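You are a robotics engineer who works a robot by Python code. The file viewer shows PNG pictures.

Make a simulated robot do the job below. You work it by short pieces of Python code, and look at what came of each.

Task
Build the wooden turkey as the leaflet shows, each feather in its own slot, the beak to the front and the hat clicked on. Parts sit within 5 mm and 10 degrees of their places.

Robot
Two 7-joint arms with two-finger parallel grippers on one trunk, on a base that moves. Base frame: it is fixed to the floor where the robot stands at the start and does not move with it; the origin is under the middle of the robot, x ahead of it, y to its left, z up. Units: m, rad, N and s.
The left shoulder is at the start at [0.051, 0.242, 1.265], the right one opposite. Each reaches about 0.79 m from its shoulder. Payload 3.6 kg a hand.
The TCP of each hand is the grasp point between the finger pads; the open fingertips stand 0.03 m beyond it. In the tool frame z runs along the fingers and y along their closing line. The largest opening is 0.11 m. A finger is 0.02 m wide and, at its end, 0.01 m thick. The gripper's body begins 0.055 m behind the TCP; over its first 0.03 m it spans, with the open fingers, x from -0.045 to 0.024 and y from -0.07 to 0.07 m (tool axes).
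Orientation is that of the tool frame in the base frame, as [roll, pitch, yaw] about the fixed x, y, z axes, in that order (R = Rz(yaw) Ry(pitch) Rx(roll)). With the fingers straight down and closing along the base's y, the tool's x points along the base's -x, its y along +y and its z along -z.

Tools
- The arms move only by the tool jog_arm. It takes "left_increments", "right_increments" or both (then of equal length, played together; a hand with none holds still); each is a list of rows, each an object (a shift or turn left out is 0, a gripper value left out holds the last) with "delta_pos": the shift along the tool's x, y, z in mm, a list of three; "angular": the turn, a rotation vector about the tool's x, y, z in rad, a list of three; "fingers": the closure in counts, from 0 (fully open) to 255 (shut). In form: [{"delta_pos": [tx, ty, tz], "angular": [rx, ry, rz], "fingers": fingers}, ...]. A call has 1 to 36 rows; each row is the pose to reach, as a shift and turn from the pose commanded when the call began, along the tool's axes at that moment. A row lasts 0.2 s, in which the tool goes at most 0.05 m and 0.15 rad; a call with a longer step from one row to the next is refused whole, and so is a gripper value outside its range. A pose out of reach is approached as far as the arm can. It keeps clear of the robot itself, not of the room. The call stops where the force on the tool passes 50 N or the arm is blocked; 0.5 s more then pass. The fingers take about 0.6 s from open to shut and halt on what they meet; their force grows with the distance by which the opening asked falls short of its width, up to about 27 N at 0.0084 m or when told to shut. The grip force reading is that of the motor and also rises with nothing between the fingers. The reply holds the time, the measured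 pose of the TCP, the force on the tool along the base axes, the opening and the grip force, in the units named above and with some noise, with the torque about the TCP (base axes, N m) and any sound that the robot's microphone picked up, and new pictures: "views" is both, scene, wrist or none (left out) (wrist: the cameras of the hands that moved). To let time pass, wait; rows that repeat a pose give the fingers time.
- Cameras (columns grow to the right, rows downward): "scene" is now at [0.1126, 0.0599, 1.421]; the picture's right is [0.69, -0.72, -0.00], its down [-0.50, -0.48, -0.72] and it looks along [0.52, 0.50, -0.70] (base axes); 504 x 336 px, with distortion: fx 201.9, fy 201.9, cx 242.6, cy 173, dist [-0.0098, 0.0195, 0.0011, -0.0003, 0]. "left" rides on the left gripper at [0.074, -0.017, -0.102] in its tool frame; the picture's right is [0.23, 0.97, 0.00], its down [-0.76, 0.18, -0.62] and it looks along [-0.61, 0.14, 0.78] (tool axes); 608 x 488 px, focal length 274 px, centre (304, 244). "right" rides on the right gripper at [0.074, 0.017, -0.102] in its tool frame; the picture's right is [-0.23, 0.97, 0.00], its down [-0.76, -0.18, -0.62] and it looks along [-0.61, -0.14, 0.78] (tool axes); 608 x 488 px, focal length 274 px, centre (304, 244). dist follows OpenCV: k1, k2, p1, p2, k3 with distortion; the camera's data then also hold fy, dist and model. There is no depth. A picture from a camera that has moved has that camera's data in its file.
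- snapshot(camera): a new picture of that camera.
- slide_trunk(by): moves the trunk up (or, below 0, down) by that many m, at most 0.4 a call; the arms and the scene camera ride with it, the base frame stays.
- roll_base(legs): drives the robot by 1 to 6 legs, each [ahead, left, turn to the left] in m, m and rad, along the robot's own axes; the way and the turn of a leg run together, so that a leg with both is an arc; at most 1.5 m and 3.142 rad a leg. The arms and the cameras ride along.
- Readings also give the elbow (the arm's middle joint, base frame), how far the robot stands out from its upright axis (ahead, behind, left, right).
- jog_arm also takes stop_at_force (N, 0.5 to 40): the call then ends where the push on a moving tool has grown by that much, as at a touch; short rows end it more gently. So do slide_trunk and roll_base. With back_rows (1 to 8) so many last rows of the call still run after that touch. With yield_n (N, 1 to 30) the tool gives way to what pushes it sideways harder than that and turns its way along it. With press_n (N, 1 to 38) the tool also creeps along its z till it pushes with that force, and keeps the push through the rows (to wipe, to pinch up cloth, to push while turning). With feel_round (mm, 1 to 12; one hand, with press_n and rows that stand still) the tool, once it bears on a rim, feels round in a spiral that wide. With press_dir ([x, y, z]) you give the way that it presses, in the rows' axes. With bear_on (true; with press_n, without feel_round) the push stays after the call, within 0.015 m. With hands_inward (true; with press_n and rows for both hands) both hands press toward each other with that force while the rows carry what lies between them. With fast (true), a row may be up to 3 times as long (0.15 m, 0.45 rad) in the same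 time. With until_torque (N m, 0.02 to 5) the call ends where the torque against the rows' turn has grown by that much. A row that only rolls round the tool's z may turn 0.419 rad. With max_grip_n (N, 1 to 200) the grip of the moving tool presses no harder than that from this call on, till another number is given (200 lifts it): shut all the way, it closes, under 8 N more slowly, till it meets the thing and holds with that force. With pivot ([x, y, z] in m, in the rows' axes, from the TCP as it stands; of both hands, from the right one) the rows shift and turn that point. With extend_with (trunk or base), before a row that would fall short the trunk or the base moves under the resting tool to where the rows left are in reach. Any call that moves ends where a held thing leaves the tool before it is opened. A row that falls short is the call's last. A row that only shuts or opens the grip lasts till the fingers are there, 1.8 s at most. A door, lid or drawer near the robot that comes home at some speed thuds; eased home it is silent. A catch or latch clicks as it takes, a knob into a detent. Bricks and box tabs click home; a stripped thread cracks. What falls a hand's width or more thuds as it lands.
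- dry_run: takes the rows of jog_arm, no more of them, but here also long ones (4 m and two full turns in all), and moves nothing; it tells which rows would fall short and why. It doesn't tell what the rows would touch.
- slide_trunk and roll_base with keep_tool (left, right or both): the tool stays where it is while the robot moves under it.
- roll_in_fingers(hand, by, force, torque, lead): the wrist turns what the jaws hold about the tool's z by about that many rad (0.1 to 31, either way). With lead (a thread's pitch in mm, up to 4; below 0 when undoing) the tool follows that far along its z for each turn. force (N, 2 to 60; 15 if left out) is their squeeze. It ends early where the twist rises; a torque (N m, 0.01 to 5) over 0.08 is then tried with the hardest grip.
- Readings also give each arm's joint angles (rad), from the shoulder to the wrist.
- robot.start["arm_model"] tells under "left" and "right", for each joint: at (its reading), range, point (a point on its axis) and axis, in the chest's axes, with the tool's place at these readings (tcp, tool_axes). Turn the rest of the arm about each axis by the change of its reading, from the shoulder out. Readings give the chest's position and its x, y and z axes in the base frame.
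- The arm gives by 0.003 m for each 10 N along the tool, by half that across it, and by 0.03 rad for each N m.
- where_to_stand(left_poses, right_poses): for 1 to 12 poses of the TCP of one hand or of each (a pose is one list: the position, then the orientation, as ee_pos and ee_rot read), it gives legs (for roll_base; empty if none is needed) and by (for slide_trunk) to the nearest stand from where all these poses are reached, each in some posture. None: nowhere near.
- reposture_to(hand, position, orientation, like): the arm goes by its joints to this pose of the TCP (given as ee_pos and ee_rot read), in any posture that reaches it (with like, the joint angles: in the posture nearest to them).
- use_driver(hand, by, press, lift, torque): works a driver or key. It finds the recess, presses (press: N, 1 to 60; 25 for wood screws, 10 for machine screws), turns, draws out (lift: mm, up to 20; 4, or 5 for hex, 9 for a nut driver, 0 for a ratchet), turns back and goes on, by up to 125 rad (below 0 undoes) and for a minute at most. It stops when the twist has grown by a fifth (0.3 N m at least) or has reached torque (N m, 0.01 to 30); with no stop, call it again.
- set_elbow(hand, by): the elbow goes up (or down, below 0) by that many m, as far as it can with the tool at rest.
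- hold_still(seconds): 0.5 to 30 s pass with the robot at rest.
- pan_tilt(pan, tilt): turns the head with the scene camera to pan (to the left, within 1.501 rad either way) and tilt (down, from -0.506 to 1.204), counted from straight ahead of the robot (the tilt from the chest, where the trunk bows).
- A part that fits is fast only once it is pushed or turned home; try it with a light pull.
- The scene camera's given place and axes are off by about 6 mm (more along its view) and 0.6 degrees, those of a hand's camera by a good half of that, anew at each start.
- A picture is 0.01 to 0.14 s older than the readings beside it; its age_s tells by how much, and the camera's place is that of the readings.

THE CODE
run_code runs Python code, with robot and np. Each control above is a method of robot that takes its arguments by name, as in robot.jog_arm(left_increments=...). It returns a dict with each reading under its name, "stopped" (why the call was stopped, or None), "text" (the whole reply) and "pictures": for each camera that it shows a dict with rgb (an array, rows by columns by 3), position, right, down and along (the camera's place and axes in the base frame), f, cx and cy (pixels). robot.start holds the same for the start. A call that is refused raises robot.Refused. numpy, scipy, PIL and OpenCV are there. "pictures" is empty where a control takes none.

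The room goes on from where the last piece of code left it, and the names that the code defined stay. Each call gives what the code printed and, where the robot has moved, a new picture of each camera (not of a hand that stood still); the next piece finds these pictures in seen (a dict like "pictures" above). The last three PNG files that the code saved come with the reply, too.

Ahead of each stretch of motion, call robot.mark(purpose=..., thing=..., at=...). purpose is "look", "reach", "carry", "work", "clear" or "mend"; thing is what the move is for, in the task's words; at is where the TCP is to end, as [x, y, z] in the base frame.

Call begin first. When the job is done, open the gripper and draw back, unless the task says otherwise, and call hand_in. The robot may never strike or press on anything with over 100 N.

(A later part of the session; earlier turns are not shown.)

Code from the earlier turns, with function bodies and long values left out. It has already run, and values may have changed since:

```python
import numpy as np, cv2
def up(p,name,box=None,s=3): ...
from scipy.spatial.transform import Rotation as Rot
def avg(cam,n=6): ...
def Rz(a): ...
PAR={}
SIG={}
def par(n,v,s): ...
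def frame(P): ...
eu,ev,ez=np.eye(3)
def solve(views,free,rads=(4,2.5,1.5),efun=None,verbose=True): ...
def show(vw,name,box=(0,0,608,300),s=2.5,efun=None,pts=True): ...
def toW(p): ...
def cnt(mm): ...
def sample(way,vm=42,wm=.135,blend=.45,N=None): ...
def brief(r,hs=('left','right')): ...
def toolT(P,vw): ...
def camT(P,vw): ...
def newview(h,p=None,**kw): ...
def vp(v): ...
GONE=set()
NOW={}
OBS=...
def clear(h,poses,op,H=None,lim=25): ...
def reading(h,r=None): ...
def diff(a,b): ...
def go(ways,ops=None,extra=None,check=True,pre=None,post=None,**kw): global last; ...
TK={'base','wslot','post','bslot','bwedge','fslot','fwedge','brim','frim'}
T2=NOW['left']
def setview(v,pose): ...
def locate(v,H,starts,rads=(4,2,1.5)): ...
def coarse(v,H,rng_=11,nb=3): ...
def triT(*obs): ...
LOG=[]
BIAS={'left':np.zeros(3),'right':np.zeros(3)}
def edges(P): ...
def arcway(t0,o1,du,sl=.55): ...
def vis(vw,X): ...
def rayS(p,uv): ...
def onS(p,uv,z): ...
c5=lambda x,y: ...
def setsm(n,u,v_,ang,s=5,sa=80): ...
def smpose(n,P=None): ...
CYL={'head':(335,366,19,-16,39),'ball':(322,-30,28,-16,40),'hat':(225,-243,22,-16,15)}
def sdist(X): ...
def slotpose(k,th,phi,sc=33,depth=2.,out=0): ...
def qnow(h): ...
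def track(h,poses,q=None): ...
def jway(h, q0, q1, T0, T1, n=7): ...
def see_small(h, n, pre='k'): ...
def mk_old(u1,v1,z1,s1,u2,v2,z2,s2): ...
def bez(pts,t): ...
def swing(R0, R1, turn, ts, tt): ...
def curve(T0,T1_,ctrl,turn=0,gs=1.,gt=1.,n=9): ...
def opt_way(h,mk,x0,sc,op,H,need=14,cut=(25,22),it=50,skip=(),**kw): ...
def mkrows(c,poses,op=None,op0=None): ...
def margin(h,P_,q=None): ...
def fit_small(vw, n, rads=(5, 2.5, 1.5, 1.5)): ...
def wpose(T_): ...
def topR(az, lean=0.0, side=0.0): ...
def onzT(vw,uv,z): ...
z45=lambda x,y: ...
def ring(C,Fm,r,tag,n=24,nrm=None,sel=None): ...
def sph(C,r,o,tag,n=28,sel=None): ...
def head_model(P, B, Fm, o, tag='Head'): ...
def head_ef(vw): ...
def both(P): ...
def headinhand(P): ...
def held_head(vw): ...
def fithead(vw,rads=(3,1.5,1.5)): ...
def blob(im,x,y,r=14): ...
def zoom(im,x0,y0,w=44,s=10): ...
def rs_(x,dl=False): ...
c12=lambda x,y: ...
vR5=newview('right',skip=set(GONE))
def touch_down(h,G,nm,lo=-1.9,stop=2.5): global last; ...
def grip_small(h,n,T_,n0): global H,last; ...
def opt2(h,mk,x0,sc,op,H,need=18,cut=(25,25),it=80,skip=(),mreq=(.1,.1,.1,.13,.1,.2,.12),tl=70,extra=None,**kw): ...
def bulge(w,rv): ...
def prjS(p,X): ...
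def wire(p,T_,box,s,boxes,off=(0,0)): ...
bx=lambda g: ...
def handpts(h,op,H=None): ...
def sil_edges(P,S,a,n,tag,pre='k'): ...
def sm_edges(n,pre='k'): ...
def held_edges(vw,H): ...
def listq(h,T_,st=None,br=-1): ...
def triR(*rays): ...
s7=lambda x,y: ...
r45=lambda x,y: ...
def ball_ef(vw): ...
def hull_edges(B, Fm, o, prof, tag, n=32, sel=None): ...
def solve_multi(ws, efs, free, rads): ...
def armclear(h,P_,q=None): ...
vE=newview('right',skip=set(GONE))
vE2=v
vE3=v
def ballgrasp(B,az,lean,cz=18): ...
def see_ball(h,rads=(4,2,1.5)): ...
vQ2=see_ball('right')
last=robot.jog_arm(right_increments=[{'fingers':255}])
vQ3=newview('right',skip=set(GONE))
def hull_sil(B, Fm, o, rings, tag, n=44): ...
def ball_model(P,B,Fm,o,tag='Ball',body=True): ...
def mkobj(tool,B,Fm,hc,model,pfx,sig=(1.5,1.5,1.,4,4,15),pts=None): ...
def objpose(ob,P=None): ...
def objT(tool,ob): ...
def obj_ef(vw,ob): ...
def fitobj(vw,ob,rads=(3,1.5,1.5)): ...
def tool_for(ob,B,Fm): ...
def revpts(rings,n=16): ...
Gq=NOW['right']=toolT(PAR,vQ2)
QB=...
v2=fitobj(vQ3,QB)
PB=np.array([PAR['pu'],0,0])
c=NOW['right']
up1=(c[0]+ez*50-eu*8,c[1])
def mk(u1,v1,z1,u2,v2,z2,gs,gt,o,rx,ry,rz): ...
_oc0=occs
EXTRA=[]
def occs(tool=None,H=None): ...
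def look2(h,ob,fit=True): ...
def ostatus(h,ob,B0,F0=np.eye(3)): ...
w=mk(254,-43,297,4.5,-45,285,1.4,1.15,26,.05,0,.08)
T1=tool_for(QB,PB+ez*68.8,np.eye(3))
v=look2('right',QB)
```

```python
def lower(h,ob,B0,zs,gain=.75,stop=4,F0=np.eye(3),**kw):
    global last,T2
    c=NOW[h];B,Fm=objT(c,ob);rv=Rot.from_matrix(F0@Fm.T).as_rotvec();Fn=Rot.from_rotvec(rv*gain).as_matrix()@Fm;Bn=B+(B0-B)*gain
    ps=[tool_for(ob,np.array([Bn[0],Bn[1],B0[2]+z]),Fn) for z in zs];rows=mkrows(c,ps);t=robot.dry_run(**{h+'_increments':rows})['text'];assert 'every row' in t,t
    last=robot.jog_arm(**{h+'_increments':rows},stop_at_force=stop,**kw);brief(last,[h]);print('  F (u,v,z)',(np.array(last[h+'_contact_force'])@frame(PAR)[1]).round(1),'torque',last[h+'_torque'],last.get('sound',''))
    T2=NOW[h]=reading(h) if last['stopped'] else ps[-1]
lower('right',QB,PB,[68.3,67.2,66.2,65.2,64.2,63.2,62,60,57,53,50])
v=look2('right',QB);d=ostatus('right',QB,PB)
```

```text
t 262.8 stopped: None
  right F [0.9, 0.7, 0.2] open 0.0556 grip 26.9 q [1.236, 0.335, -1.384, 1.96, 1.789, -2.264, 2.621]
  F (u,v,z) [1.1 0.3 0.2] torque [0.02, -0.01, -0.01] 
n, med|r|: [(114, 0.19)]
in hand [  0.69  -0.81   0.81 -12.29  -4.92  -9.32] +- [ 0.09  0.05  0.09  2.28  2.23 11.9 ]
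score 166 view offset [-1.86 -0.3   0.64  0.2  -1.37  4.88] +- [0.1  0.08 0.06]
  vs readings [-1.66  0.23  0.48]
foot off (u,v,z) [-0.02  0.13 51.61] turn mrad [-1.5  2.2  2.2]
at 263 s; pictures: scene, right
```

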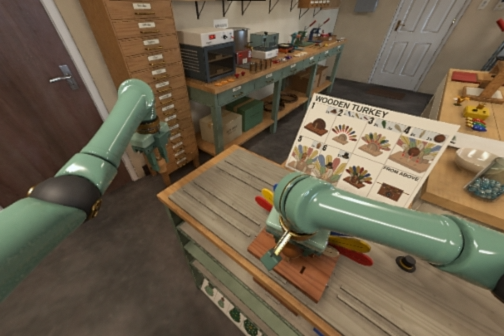

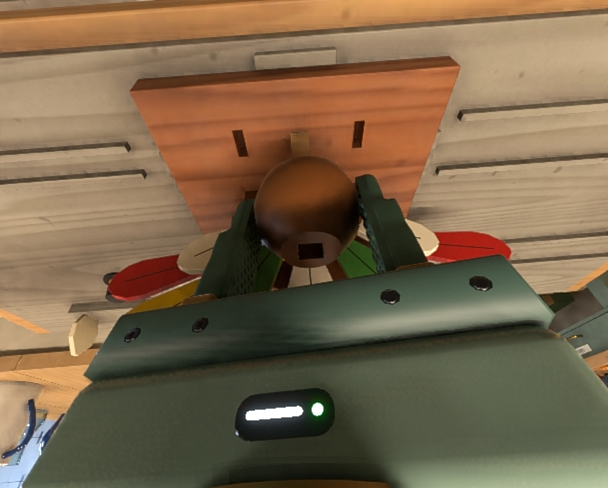

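```python
lower('right',QB,PB,[48,43,38,33,28,23,18,13,9,6,4,2.5,1.5,.6,-.2],gain=.3,stop=4.5)
v=look2('right',QB);d=ostatus('right',QB,PB);show(dict(v,M=v['Mh']),'a.png',(150,60,470,300),4.5,efun=lambda P:obj_ef(v,QB)(P)) if False else up(v['p'],'a.png',(150,60,470,300),4.5)
```

```text
t 266.0 stopped: stopped in row 14 (right hand): the force on the tool changed by as much as was asked; the commanded pose now lies on the row's line, as far along as the tool got
  right F [0.2, 1.4, -2.1] open 0.0556 grip 27.0 q [1.098, 0.333, -1.382, 1.906, 1.595, -2.19, 2.512]
  F (u,v,z) [ 0.7  1.2 -2.1] torque [-0.02, 0.0, 0.01] 
n, med|r|: [(54, 0.18)]
in hand [ 0.   -0.64  1.62 -1.49 -6.41 -0.39] +- [ 0.12  0.05  0.13  2.78  2.63 14.78]
score 116 view offset [-1.52  0.47  1.04  1.53 -0.65  3.27] +- [0.05 0.07 0.05]
  vs readings [-1.17  0.77  0.57]
foot off (u,v,z) [-0.85 -0.26  3.19] turn mrad [ 9.9  1.2 11.2]
at 266 s; pictures: scene, right, a.png
```

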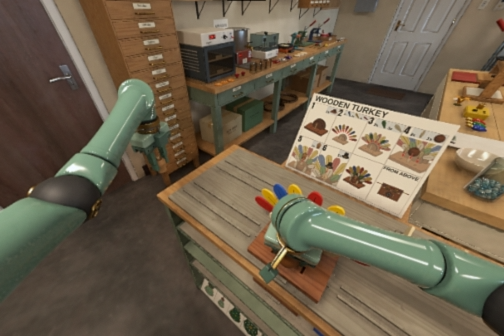

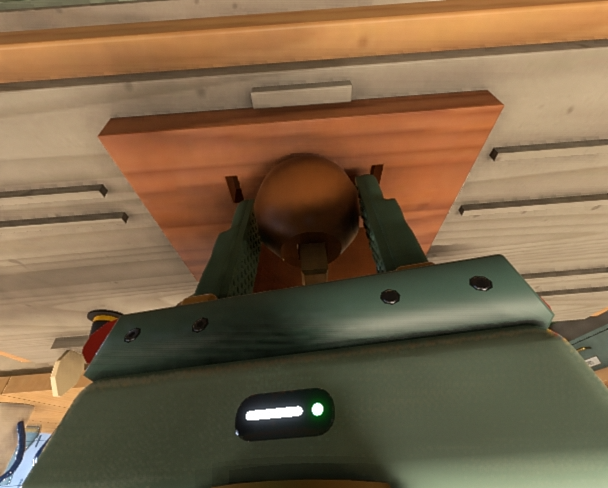

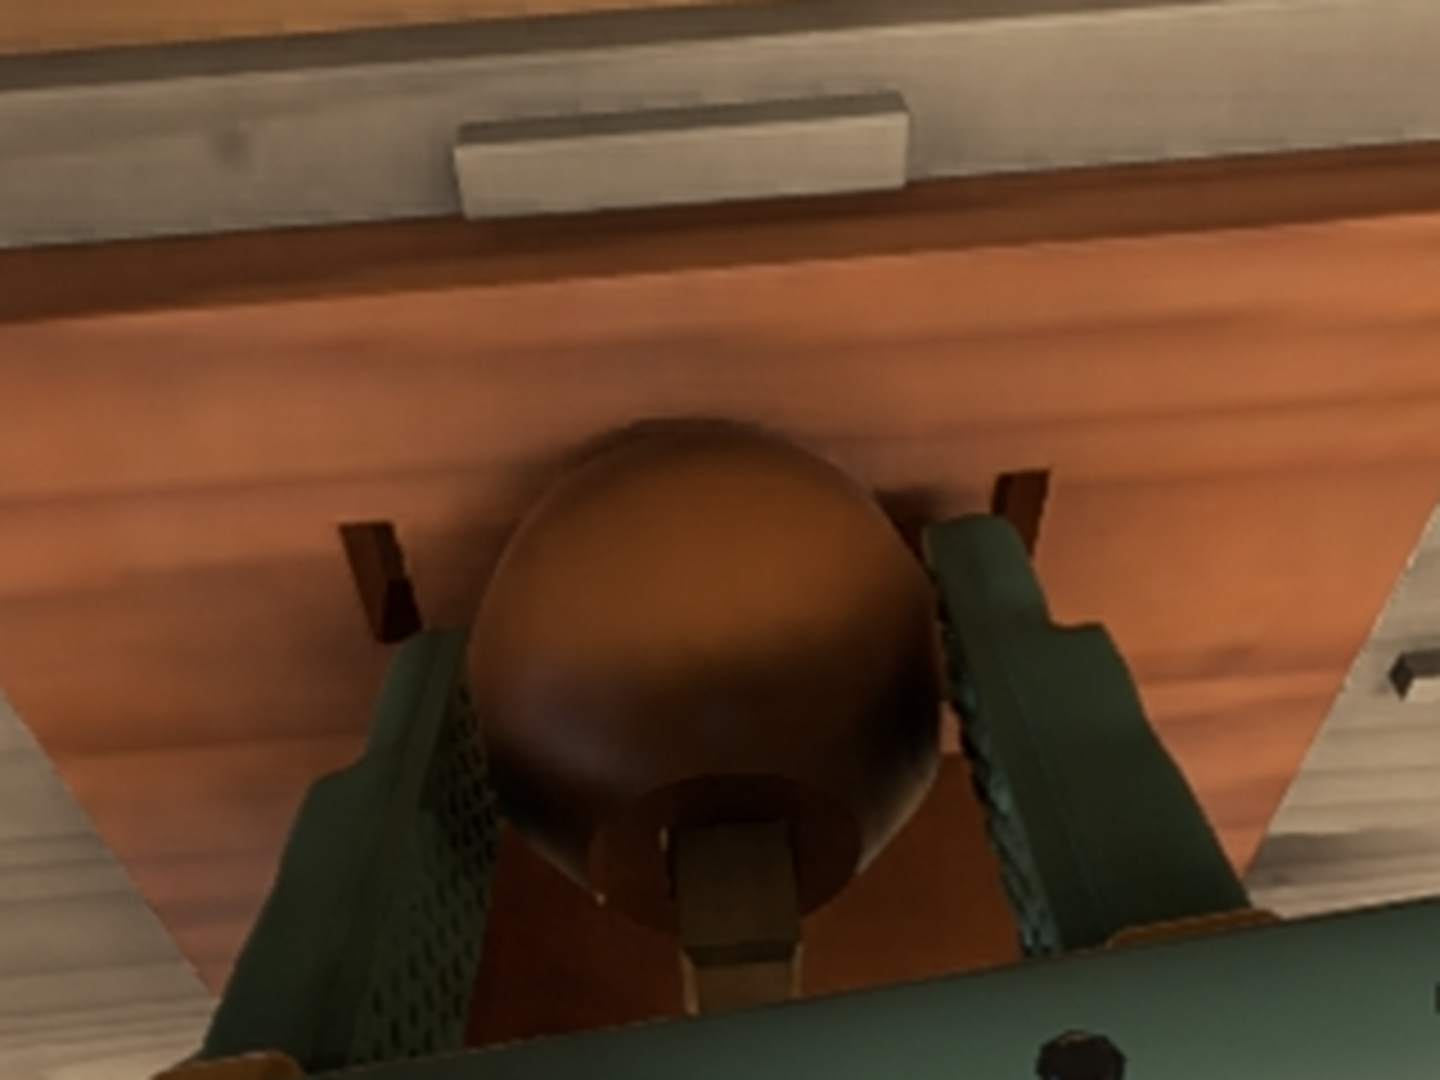

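```python
CYL['body']=(40,0,29,0,24);CYL['body2']=(40,0,26.5,0,34.5);CYL['body3']=(40,0,21.5,0,41);CYL['body4']=(40,0,16,0,48)
def winggrasp(B,lean,az=180,tip=37): Rm=topR(az,lean);return B+ez*tip-Rm[:,2]*30,Rm
for lean in(0,10):
    print('lean',lean)
    for nm,B in(('slotR',[40,-42,0]),('slotL',[40,42,0]),('slotL up',[40,42,45]),('w1',[300,-227,2])):
        T_=winggrasp(np.array(B,float),lean);print(nm,end=' ');clear('right',[T_],11,lim=22);listq('right',T_)
```

```text
lean 0
slotR clear: finger-body2 2.5@0, finger-body3 5.0@0, finger-body4 10.5@0, finger-body 13.0@0, finger-post 15.6@0, body-f-30 19.3@0, body-f+0 21.7@0 / 1
    [1.99, 0.26, -2.3, 1.91, 1.99, -1.02, 2.22] 0.26 [96.0, -260.0, 439.0]
    [1.73, 0.42, -1.98, 1.91, 1.9, -1.41, 2.37] 0.59 [116.0, -299.0, 366.0]
    [1.45, 0.48, -1.66, 1.91, 1.88, -1.76, 2.47] 0.53 [112.0, -320.0, 294.0]
    [1.11, 0.45, -1.27, 1.91, 1.91, -2.21, 2.6] 0.4 [83.0, -325.0, 212.0]
    [0.92, 0.37, -1.04, 1.91, 1.98, -2.54, 2.72] 0.28 [53.0, -317.0, 166.0]
slotL clear: finger-body2 2.5@0, finger-body3 5.0@0, finger-body4 10.5@0, finger-body 13.0@0, finger-post 15.6@0, body-f+30 19.3@0, body-f+0 21.7@0 / 1
    [2.09, -0.12, -2.47, 1.59, 2.43, -0.83, 1.89] 0.09 [38.0, -161.0, 463.0]
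    [1.89, 0.06, -2.19, 1.59, 2.15, -1.15, 2.16] 0.38 [79.0, -200.0, 411.0]
    [1.55, 0.21, -1.75, 1.59, 1.95, -1.64, 2.37] 0.61 [97.0, -235.0, 317.0]
    [1.31, 0.22, -1.46, 1.59, 1.88, -1.97, 2.47] 0.53 [85.0, -244.0, 254.0]
    [0.97, 0.1, -1.02, 1.59, 1.85, -2.54, 2.64] 0.33 [32.0, -234.0, 170.0]
slotL up clear:  / 1
    [2.08, 0.02, -2.28, 1.63, 2.35, -1.07, 2.05] 0.29 [59.0, -195.0, 467.0]
    [1.84, 0.16, -1.97, 1.63, 2.15, -1.41, 2.27] 0.56 [92.0, -224.0, 403.0]
    [1.6, 0.23, -1.68, 1.63, 2.05, -1.75, 2.43] 0.58 [100.0, -239.0, 337.0]
    [1.34, 0.21, -1.36, 1.63, 2.01, -2.15, 2.58] 0.42 [88.0, -241.0, 265.0]
    [1.16, 0.15, -1.14, 1.63, 2.03, -2.46, 2.71] 0.29 [66.0, -234.0, 219.0]
    [1.04, 0.09, -0.98, 1.63, 2.12, -2.77, 2.88] 0.09 [43.0, -224.0, 189.0]
w1 clear: finger-wing1 0.5@0 / 1
    [1.79, -0.28, 2.16, 1.27, -1.52, -1.29, -0.05] 0.12 [50.0, -148.0, 382.0]
    [1.91, -0.18, 2.39, 1.27, -1.83, -1.12, -0.03] 0.17 [61.0, -171.0, 413.0]
    [1.21, -0.32, 1.14, 1.27, -0.37, -2.09, 0.35] 0.08 [22.0, -150.0, 237.0]
    [1.1, -0.26, 0.92, 1.27, -0.07, -2.28, 0.54] 0.15 [21.0, -170.0, 208.0]
    [1.01, -0.17, 0.73, 1.27, 0.24, -2.45, 0.76] 0.23 [22.0, -193.0, 186.0]
    [1.94, 0.68, -2.46, 1.27, 2.37, -1.17, 1.14] 0.11 [111.0, -391.0, 405.0]
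    [0.9, -0.01, 0.44, 1.27, 0.78, -2.69, 1.15] 0.17 [28.0, -239.0, 161.0]
    [1.79, 0.78, -2.15, 1.27, 2.2, -1.35, 1.26] 0.41 [110.0, -414.0, 373.0]
    [1.55, 0.84, -1.72, 1.27, 2.04, -1.59, 1.38] 0.82 [105.0, -430.0, 327.0]
    [1.32, 0.83, -1.33, 1.27, 1.92, -1.81, 1.46] 0.94 [97.0, -432.0, 286.0]
    [1.07, 0.75, -0.87, 1.27, 1.8, -2.09, 1.53] 0.77 [85.0, -420.0, 237.0]
    [0.83, 0.3, -0.01, 1.27, 1.44, -2.75, 1.58] 0.11 [47.0, -323.0, 157.0]
    [0.88, 0.54, -0.38, 1.27, 1.64, -2.46, 1.59] 0.4 [65.0, -379.0, 184.0]
lean 10
slotR clear: finger-body2 1.6@0, finger-body3 5.0@0, finger-body4 10.5@0, finger-body 11.3@0, finger-post 15.6@0 / 1
    [2.01, 0.19, -2.31, 2.0, 1.77, -1.1, 2.53] 0.26 [89.0, -242.0, 444.0]
    [1.77, 0.35, -2.04, 2.0, 1.75, -1.46, 2.59] 0.41 [111.0, -279.0, 378.0]
    [1.43, 0.44, -1.67, 2.0, 1.76, -1.9, 2.67] 0.33 [109.0, -309.0, 288.0]
    [1.16, 0.43, -1.38, 2.0, 1.79, -2.25, 2.74] 0.26 [86.0, -317.0, 220.0]
    [0.95, 0.37, -1.15, 2.0, 1.86, -2.58, 2.84] 0.17 [55.0, -314.0, 170.0]
slotL clear: finger-body2 1.6@0, finger-body3 5.0@0, finger-body4 10.5@0, finger-body 11.3@0, finger-post 15.6@0 / 1
    [2.14, -0.21, -2.49, 1.68, 2.17, -0.8, 2.19] 0.08 [16.0, -144.0, 475.0]
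    [1.9, 0.02, -2.19, 1.68, 1.94, -1.21, 2.42] 0.38 [71.0, -188.0, 416.0]
    [1.6, 0.16, -1.84, 1.68, 1.82, -1.65, 2.54] 0.46 [93.0, -221.0, 332.0]
    [1.23, 0.18, -1.41, 1.68, 1.75, -2.18, 2.65] 0.35 [73.0, -238.0, 231.0]
    [0.92, 0.07, -1.05, 1.68, 1.75, -2.67, 2.76] 0.19 [19.0, -230.0, 156.0]
slotL up clear:  / 1
    [2.25, -0.18, -2.45, 1.72, 2.3, -0.85, 2.12] 0.12 [7.0, -157.0, 509.0]
    [2.0, 0.04, -2.14, 1.72, 2.05, -1.26, 2.4] 0.42 [68.0, -197.0, 447.0]
    [1.68, 0.18, -1.78, 1.72, 1.94, -1.73, 2.57] 0.43 [96.0, -225.0, 358.0]
    [1.45, 0.2, -1.53, 1.72, 1.91, -2.06, 2.67] 0.33 [92.0, -233.0, 294.0]
    [1.19, 0.15, -1.24, 1.72, 1.94, -2.49, 2.82] 0.18 [67.0, -230.0, 225.0]
w1 clear: finger-wing1 0.5@0 / 1
    [1.93, -0.3, 2.36, 1.49, -1.62, -0.9, -0.31] 0.1 [38.0, -143.0, 420.0]
    [0.97, -0.32, 0.83, 1.49, -0.03, -2.16, 0.45] 0.08 [-10.0, -161.0, 180.0]
    [0.84, -0.17, 0.57, 1.49, 0.36, -2.38, 0.76] 0.23 [-6.0, -204.0, 148.0]
    [0.75, 0.04, 0.29, 1.49, 0.84, -2.56, 1.15] 0.3 [5.0, -265.0, 128.0]
    [-1.07, 2.49, 0.49, 1.49, 2.12, -0.88, 1.29] 0.08 [105.0, -392.0, 435.0]
    [2.0, 0.74, -2.49, 1.49, 2.02, -1.0, 1.36] 0.08 [105.0, -411.0, 416.0]
    [0.71, 0.27, 0.02, 1.49, 1.2, -2.57, 1.42] 0.3 [21.0, -327.0, 129.0]
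    [1.83, 0.85, -2.17, 1.49, 1.9, -1.21, 1.45] 0.39 [104.0, -436.0, 378.0]
    [1.58, 0.92, -1.78, 1.49, 1.8, -1.44, 1.51] 0.79 [98.0, -452.0, 334.0]
    [1.19, 0.9, -1.19, 1.49, 1.68, -1.76, 1.56] 1.03 [84.0, -455.0, 269.0]
    [0.83, 0.68, -0.54, 1.49, 1.53, -2.18, 1.58] 0.68 [58.0, -421.0, 189.0]
at 266 s; pictures: none, as the robot has not moved
```

```python
print('holder top far corner',triT((vE,(1018/2.5-.5,271/2.5-.5)),(vE3,(200+849/3.5-.5,60+232/3.5-.5))))
print('wing widest far',triT((vE,(1120/2.5-.5,283/2.5-.5)),(vE3,(200+1068/3.5-.5,60+247/3.5-.5))))
print('wing upper far',triT((vE,(1146/2.5-.5,288/2.5-.5)),(vE3,(200+1196/3.5-.5,60+276/3.5-.5))))
print('wing foot far',triT((vE,(1088/2.5-.5,228/2.5-.5)),(vE3,(200+1004/3.5-.5,60+143/3.5-.5))))
for k,x,s_ in(('W2u',299,4),('W2v',-322,4),('W1u',299,5),('W1v',-224,6),('Wz',0,3),('Wt',6,.5),('Wx0',12.5,2),('Wh1',16,3),('Wx1',21,2),('Wh2',32,3),('Wx2',18,2),('Wh3',50,3),('Wx3',3,1.5),('W1r',0,40),('W2r',0,40),('W1p',0,30),('W2p',0,30),('W1y',0,30),('W2y',0,30)): par(k,x,s_)
def wing_model(P,B,Fm,o,tag='Wing',tab=False,top=True):
    x,y,z=Fm.T;E=[];t=P['Wt']/2;pl=[(P['Wx0'],0),(P['Wx1'],P['Wh1']),(P['Wx2'],P['Wh2']),(P['Wx3'],P['Wh3'])];pl=pl+[(-a,b) for a,b in pl[::-1]]
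    segs=[(pl[i],pl[i+1],t) for i in range(7)]
    if tab: segs+=[((P['Wtw']/2,-P['Wtl']+2),(P['Wtw']/2,-.5),P['Wtt']/2),((-P['Wtw']/2,-.5),(-P['Wtw']/2,-P['Wtl']+2),P['Wtt']/2)]
    for (a0,b0),(a1,b1),t in segs:
        p0=B+x*a0+z*b0;p1=B+x*a1+z*b1;d=p1-p0;nn=x*(b1-b0)-z*(a1-a0);nn/=np.linalg.norm(nn)
        for sg in(1,-1):
            vd=o-(p0+p1)/2-sg*y*t;vd/=np.linalg.norm(vd);c1,c2=vd@(sg*y),vd@nn
            ty='sil' if c1*c2<0 else 'edge' if(c1>.2 and c2>.2) else 'none'
            E.append((p0+d*.12+sg*y*t,p1-d*.12+sg*y*t,ty,sg*y if ty!='edge' else vd,nn,tag))
    return E
def wingpose(n,P=None):
    P=P or PAR;return np.array([P[n+'u'],P[n+'v'],P['Wz']]),cv2.Rodrigues(np.array([P[n+'r'],P[n+'p'],P[n+'y']])/1000)[0]
def wing_ef(vw,n):
    def ef(P): return wing_model(P,*wingpose(n,P),camT(P,vw)[0])
    return ef
for w_ in(vE,vE2,vE3,vR5): w_['occ']=[];w_['tags']=None;w_.pop('M',None)
show(vE,'a.png',(390,0,520,130),7,efun=wing_ef(vE,'W2'));show(vR5,'b.png',(140,10,240,120),7,efun=wing_ef(vR5,'W1'))
```

```text
holder top far corner (array([ 314.7, -343. ,    1.3]), [array([ 0.1, -0.1]), array([-0.1,  0.1])])
wing widest far (array([ 323.9, -317.5,    1.5]), [array([-0.4,  0.5]), array([ 0.7, -0.8])])
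wing upper far (array([ 315.1, -324.9,   32.9]), [array([ 0.1, -0.1]), array([-0.2,  0.2])])
wing foot far (array([ 308.1, -327.7,    4.6]), [array([-0.5,  0.8]), array([ 0.9, -1.3])])
at 266 s; pictures: a.png, b.png
```

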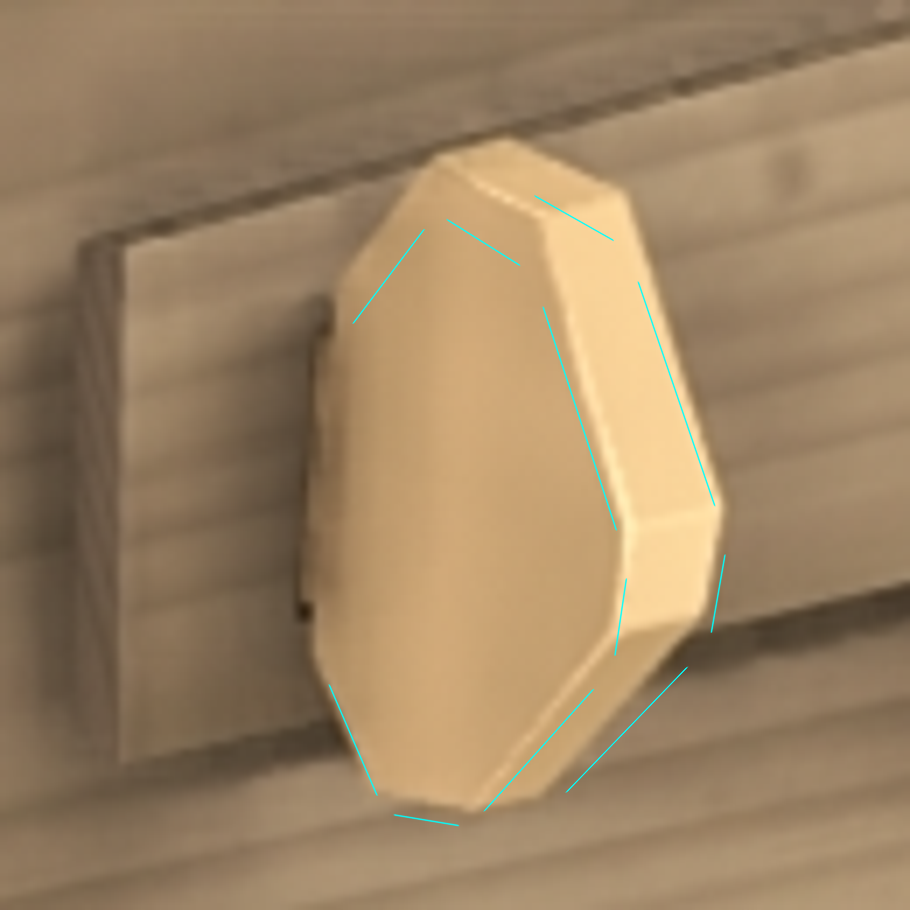

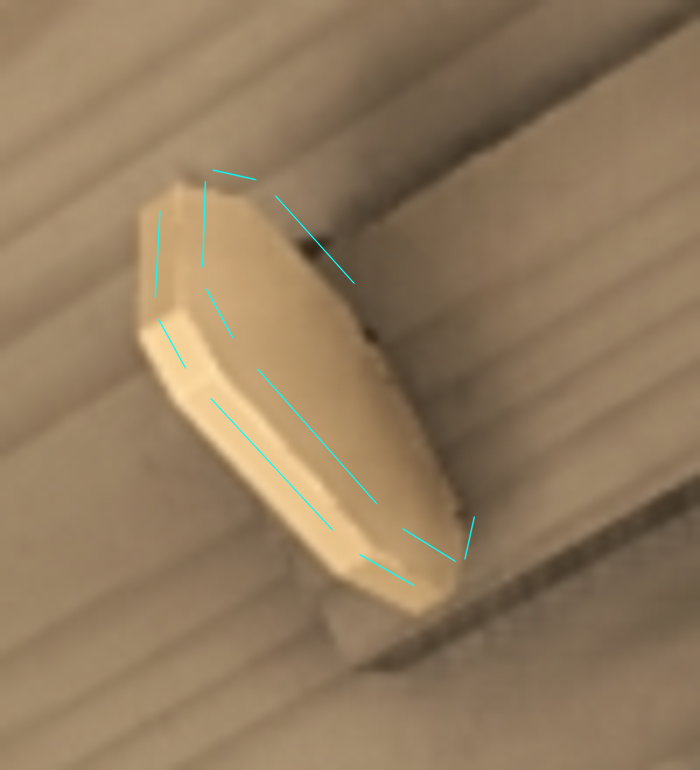

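```python
PAR['W2u']=296;PAR['W2v']=-322;PAR['Wz']=2;PAR['W1u']=296;PAR['W1v']=-222.5
WS=['Wz','Wt','Wx0','Wh1','Wx1','Wh2','Wx2','Wh3','Wx3'];SIG['Wz']=(2,1.)
for w_ in(vE2,vE3):
    for k in vp(w_): SIG[k]=(PAR[k],.3)
ws=[vE,vE2,vE3];w2,ef=solve_multi(ws,[wing_ef(w_,'W2') for w_ in ws],['W2u','W2v','W2r','W2p','W2y']+WS+vp(vE2)[:3]+vp(vE3)[:3],(5,3,2,1.5))
show(w2[0],'a.png',(390,0,520,130),7,efun=ef);show(w2[1],'b.png',(440,0,608,170),6,efun=ef)
for k in('W1r','W1p','W1y'): SIG[k]=(0,15)
solve([vR5],['W1u','W1v','W1r','W1p','W1y'],rads=(4,2,1.5),efun=wing_ef(vR5,'W1'));print([round(PAR[k],1) for k in('W1u','W1v','W1r','W1p','W1y')])
```

```text
n, med|r|: [(60, 0.12), (80, 0.09), (48, 0.12)]
{'W2u': (296.6, 0.21), 'W2v': (-322.55, 0.38), 'W2r': (15.86, 5.42), 'W2p': (-1.52, 3.25), 'W2y': (-12.51, 2.04), 'Wz': (1.46, 0.87), 'Wt': (5.78, 0.04), 'Wx0': (14.81, 0.66), 'Wh1': (13.77, 1.08), 'Wx1': (21.65, 0.14), 'Wh2': (32.0, 0.97), 'Wx2': (18.5, 0.14), 'Wh3': (49.95, 0.93), 'Wx3': (2.76, 0.05)}
n, med|r|: [(39, 0.09)]
[298.0, -221.2, 8.5, -5.2, -8.4]
at 266 s; pictures: a.png, b.png
```

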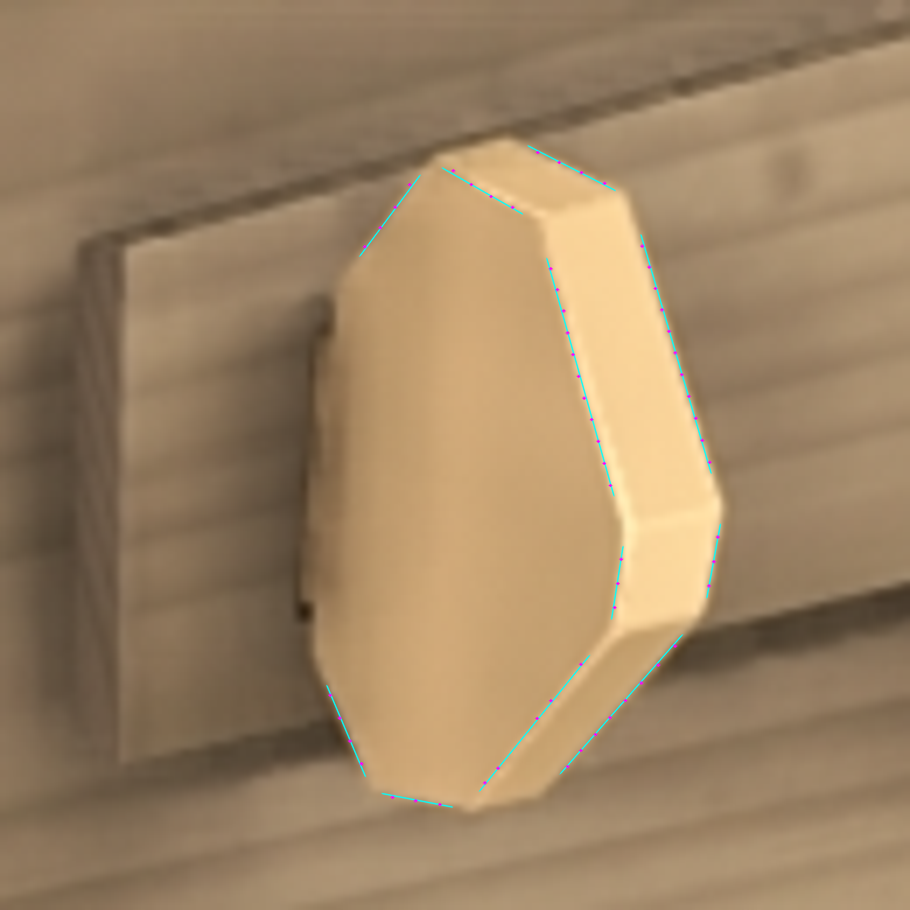

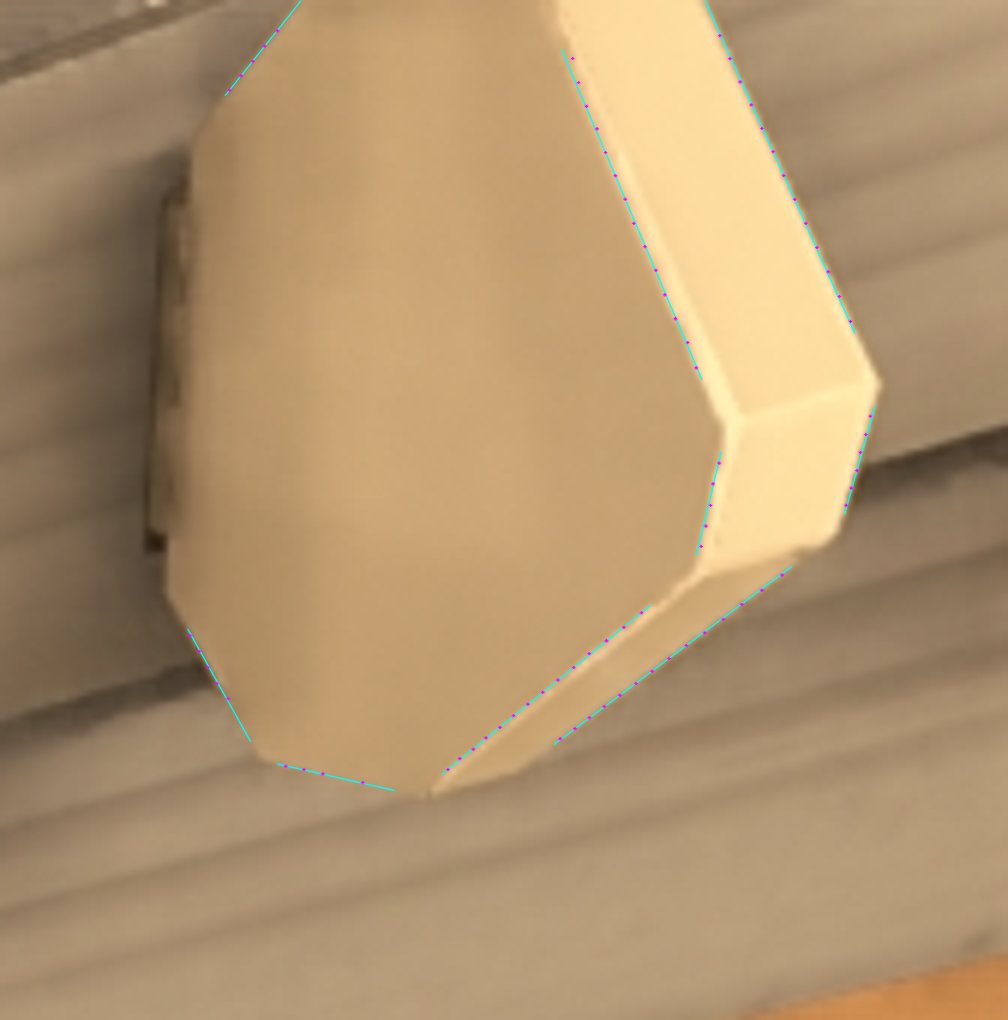

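```python
OBS['holder']=([277,-344,-16],[317,-199,2]);OBS['wing1']=([276,-225,0],[319,-218,52]);OBS['wing2']=([275,-326,0],[319,-319,52])
c=NOW['right'];GW=winggrasp(wingpose('W1')[0],4,tip=36);preW=(GW[0]+ez*34,GW[1]);p2=(c[0]-c[1][:,2]*62,c[1])
def mk(u1,v1,z1,u2,v2,z2,gs,gt,rx,ry,rz): return bulge(curve(p2,preW,[[u1,v1,z1],[u2,v2,z2]],0,abs(gs),abs(gt)),[rx,ry,rz])
w,x=opt2('right',mk,[0,-90,220,240,-250,230,1.,1.,0,0,0],[12,15,15,15,15,15,.1,.1,.05,.05,.05],72,None,need=20,cut=(63,22),it=70,tl=30,mreq=(.1,.15,.1,.15,.1,.2,.2),wm=.14)
clear('right',sample([c]+w,vm=10,wm=.05),72);print(armclear('right',sample([c]+w)))
for d in([-5,0,0],[4,-4,4]): print(robot.dry_run(right_increments=mkrows(c,sample([c]+[(p_+np.array(d)*min(1,i/2),R_) for i,(p_,R_) in enumerate(w+[GW])],vm=33)))['text'][:140])
```

```text
48 tries
clear 21.2 length 525 rows 14 [-20.26, -122.97, 205.05, 242.9, -271.53, 235.5, 1.04, 1.02, -0.01, 0.07, 0.01] margins [1.57 0.73 1.17 0.26 0.59 0.55 0.23] end [ 1.08  0.79 -0.85  1.42  1.83 -2.15  1.65] every row is in reach
clear: finger-body 6.8@0, finger-body2 9.2@0, finger-body3 14.1@0, finger-base 15.9@0, finger-b-36 17.2@26, finger-body4 19.5@0, body-f+0 22.0@0, finger-post 24.9@6 / 53
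(np.float64(44.0), 'leaflet')
every row is in reach
every row is in reach
at 266 s; pictures: scene
```

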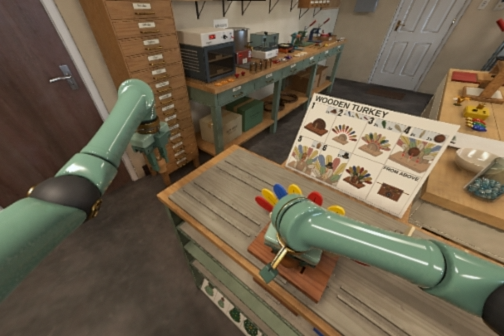

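```python
robot.mark(purpose='clear',thing='brown ball (body)',at=toW(p2[0]))
last=robot.jog_arm(right_increments=[{'fingers':int(cnt(70))}]);brief(last,['right'])
vBall=newview('right',skip=set(GONE));setview(vBall,c);vBall['tags']=None;vBall['occ']=[]
robot.mark(purpose='reach',thing='wing',at=toW(GW[0]))
go({'right':w},{'right':(28,7)},vm=33)
vW=newview('right',skip=set(GONE));vW['tags']=None;vW['occ']=[];NOW['right']=toolT(PAR,vW)
show(vW,'a.png',(150,40,470,300),4.5,efun=wing_ef(vW,'W1'));up(vBall['p'],'b.png',(200,120,420,300),5)
```

```text
t 266.7 stopped: None
  right F [0.6, 1.1, -0.1] open 0.0707 grip 0.0 q [1.098, 0.335, -1.382, 1.906, 1.595, -2.189, 2.512]
t 271.1 stopped: None
  right F [0.1, 0.5, -0.5] open 0.0286 grip 0.1 q [1.117, 0.82, -0.915, 1.428, 1.838, -2.107, 1.641]
  reading-target [-1.14 -2.71 -0.16 -1.59  0.81 -2.25]
at 271 s; pictures: scene, right, a.png, b.png
```

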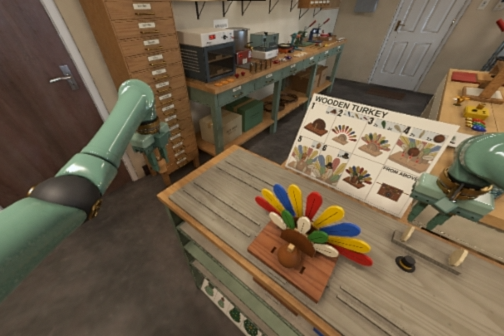

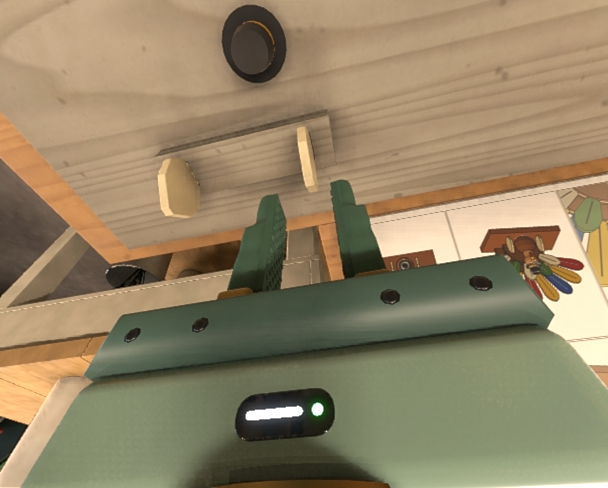

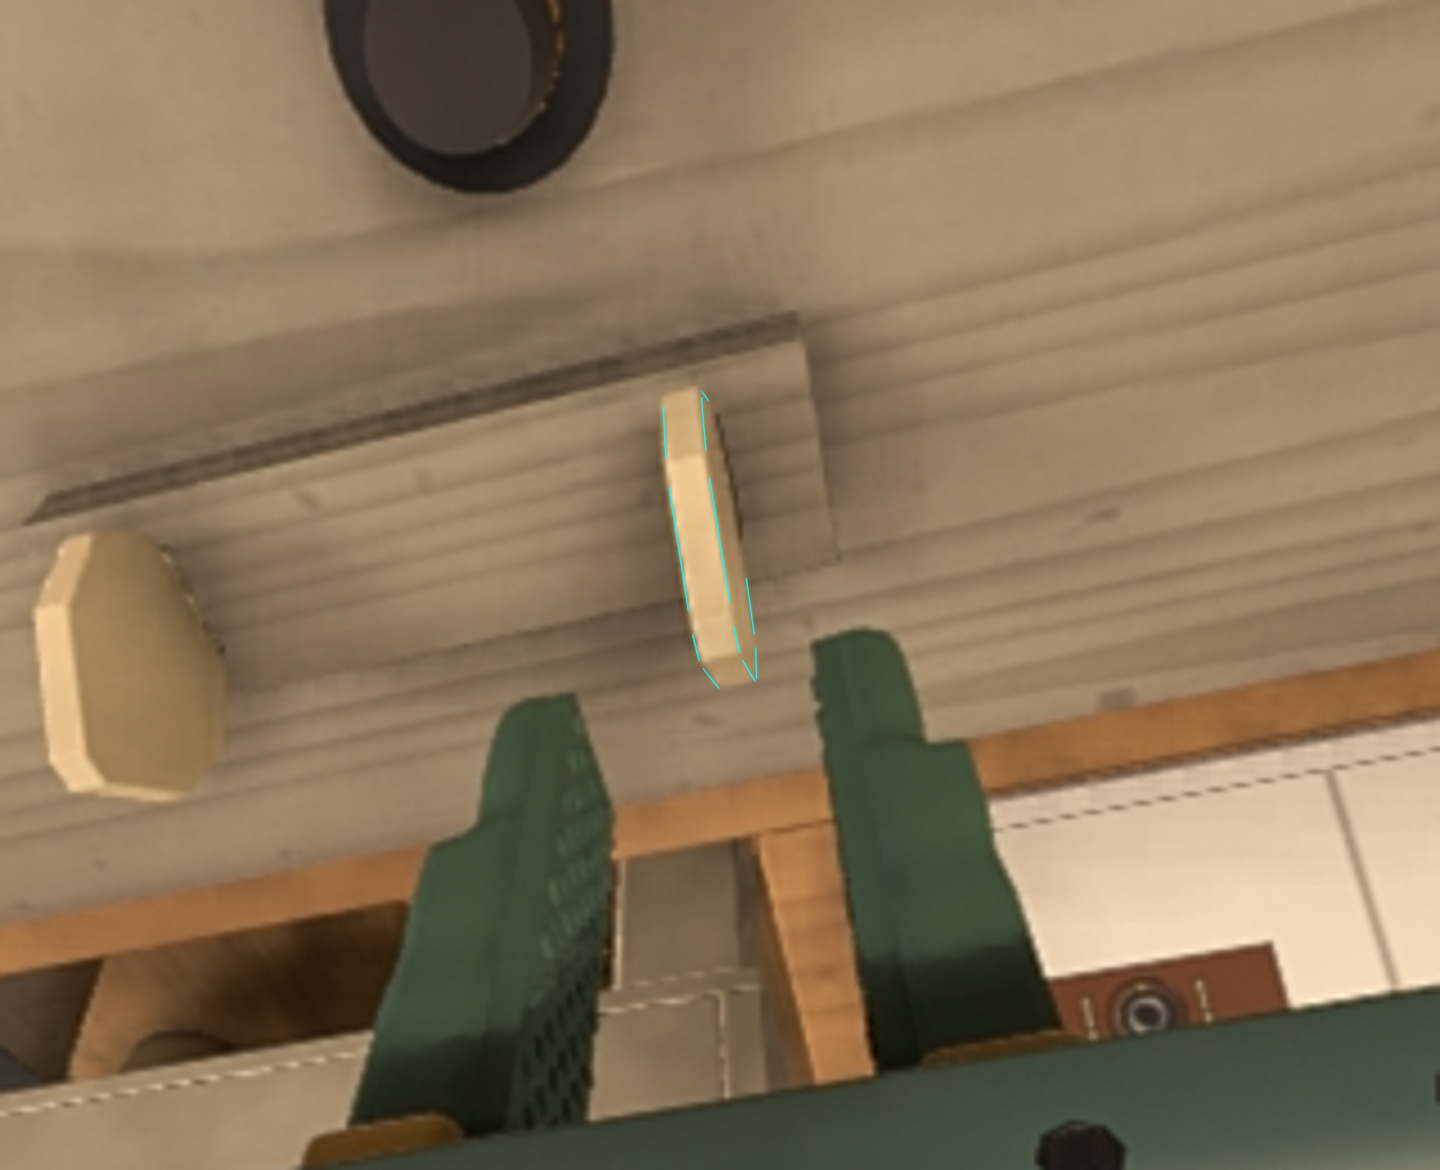

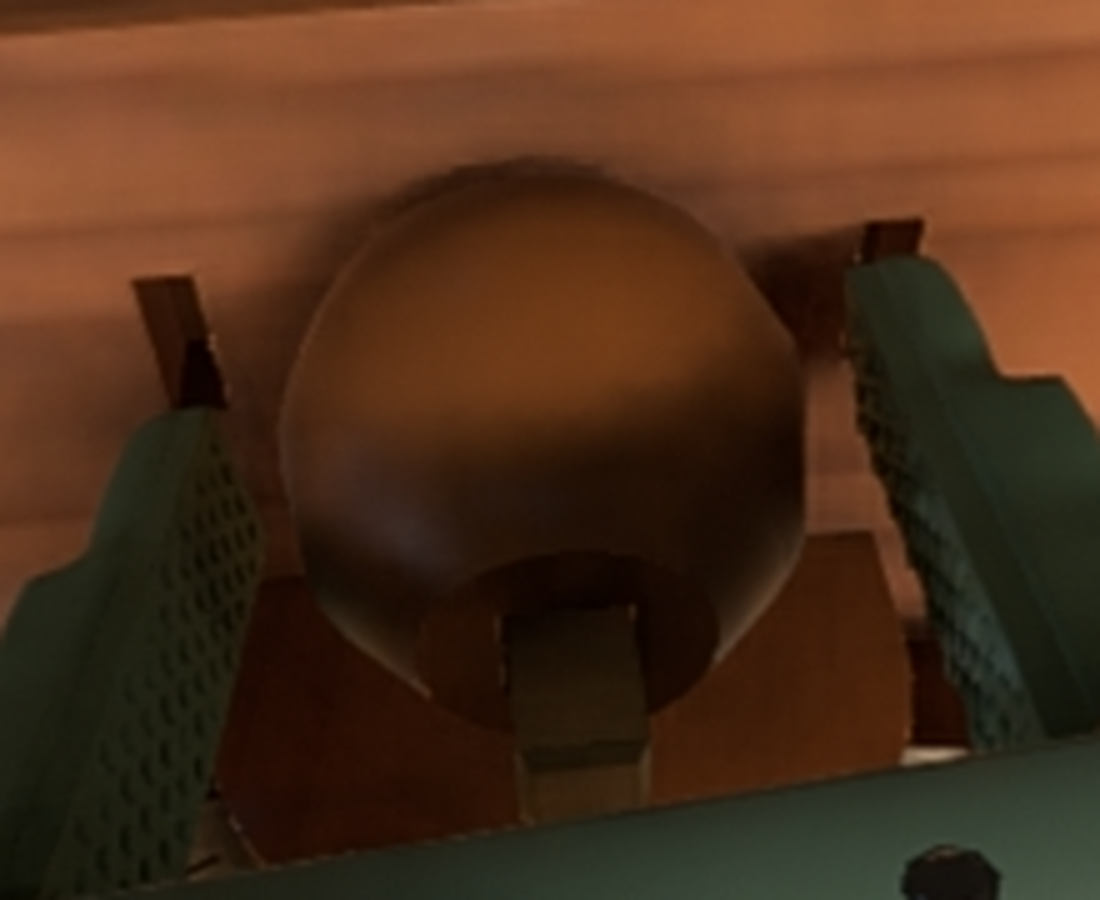

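```python
keepNOW=NOW['right']
EXTRA[:]=[('Ball',PB,np.eye(3),lo,hi) for lo,hi in QB['boxes']]+[('Ball',PB,np.eye(3),[-8,-8,0],[8,8,50])]
vBall['tags']=TK-{'post'}
for i,k in enumerate(vp(vBall)): SIG[k]=(PAR[k],1. if i<3 else 2.)
locate(vBall,None,[c],rads=(2,1.5,1.5));NOW['right']=keepNOW
for k,x,s_ in(('Zu',40,.3),('Zv',0,.3),('Zz',1,3)): par(k,x,s_)
def placed_ball(vw): return lambda P: ball_model(P,np.array([P['Zu'],P['Zv'],P['Zz']]),np.eye(3),camT(P,vw)[0])
v2=dict(vBall,tags=None,occ=[('p',PB,np.eye(3),[-7,-7,52],[7,7,67])]);sd=solve([v2],['Zu','Zv','Zz'],rads=(3,1.5,1.5),efun=placed_ball(vBall));print({k:(round(PAR[k],2),round(float(s_),2)) for k,s_ in sd.items()})
show(v2,'a.png',(200,120,420,300),5,efun=lambda P:placed_ball(vBall)(P)+[e for e in edges(P) if e[5] in('post','wslot')])
p=avg('scene',10);up(p,'b.png',(240,200,350,300),10)
```

```text
score 103 view offset [-1.11  0.17 -0.67  2.08 -2.96  3.77] +- [0.06 0.09 0.05]
n, med|r|: [(75, 0.23)]
{'Zu': (39.46, 0.09), 'Zv': (-0.3, 0.03), 'Zz': (2.72, 0.1)}
at 271 s; pictures: a.png, b.png
```

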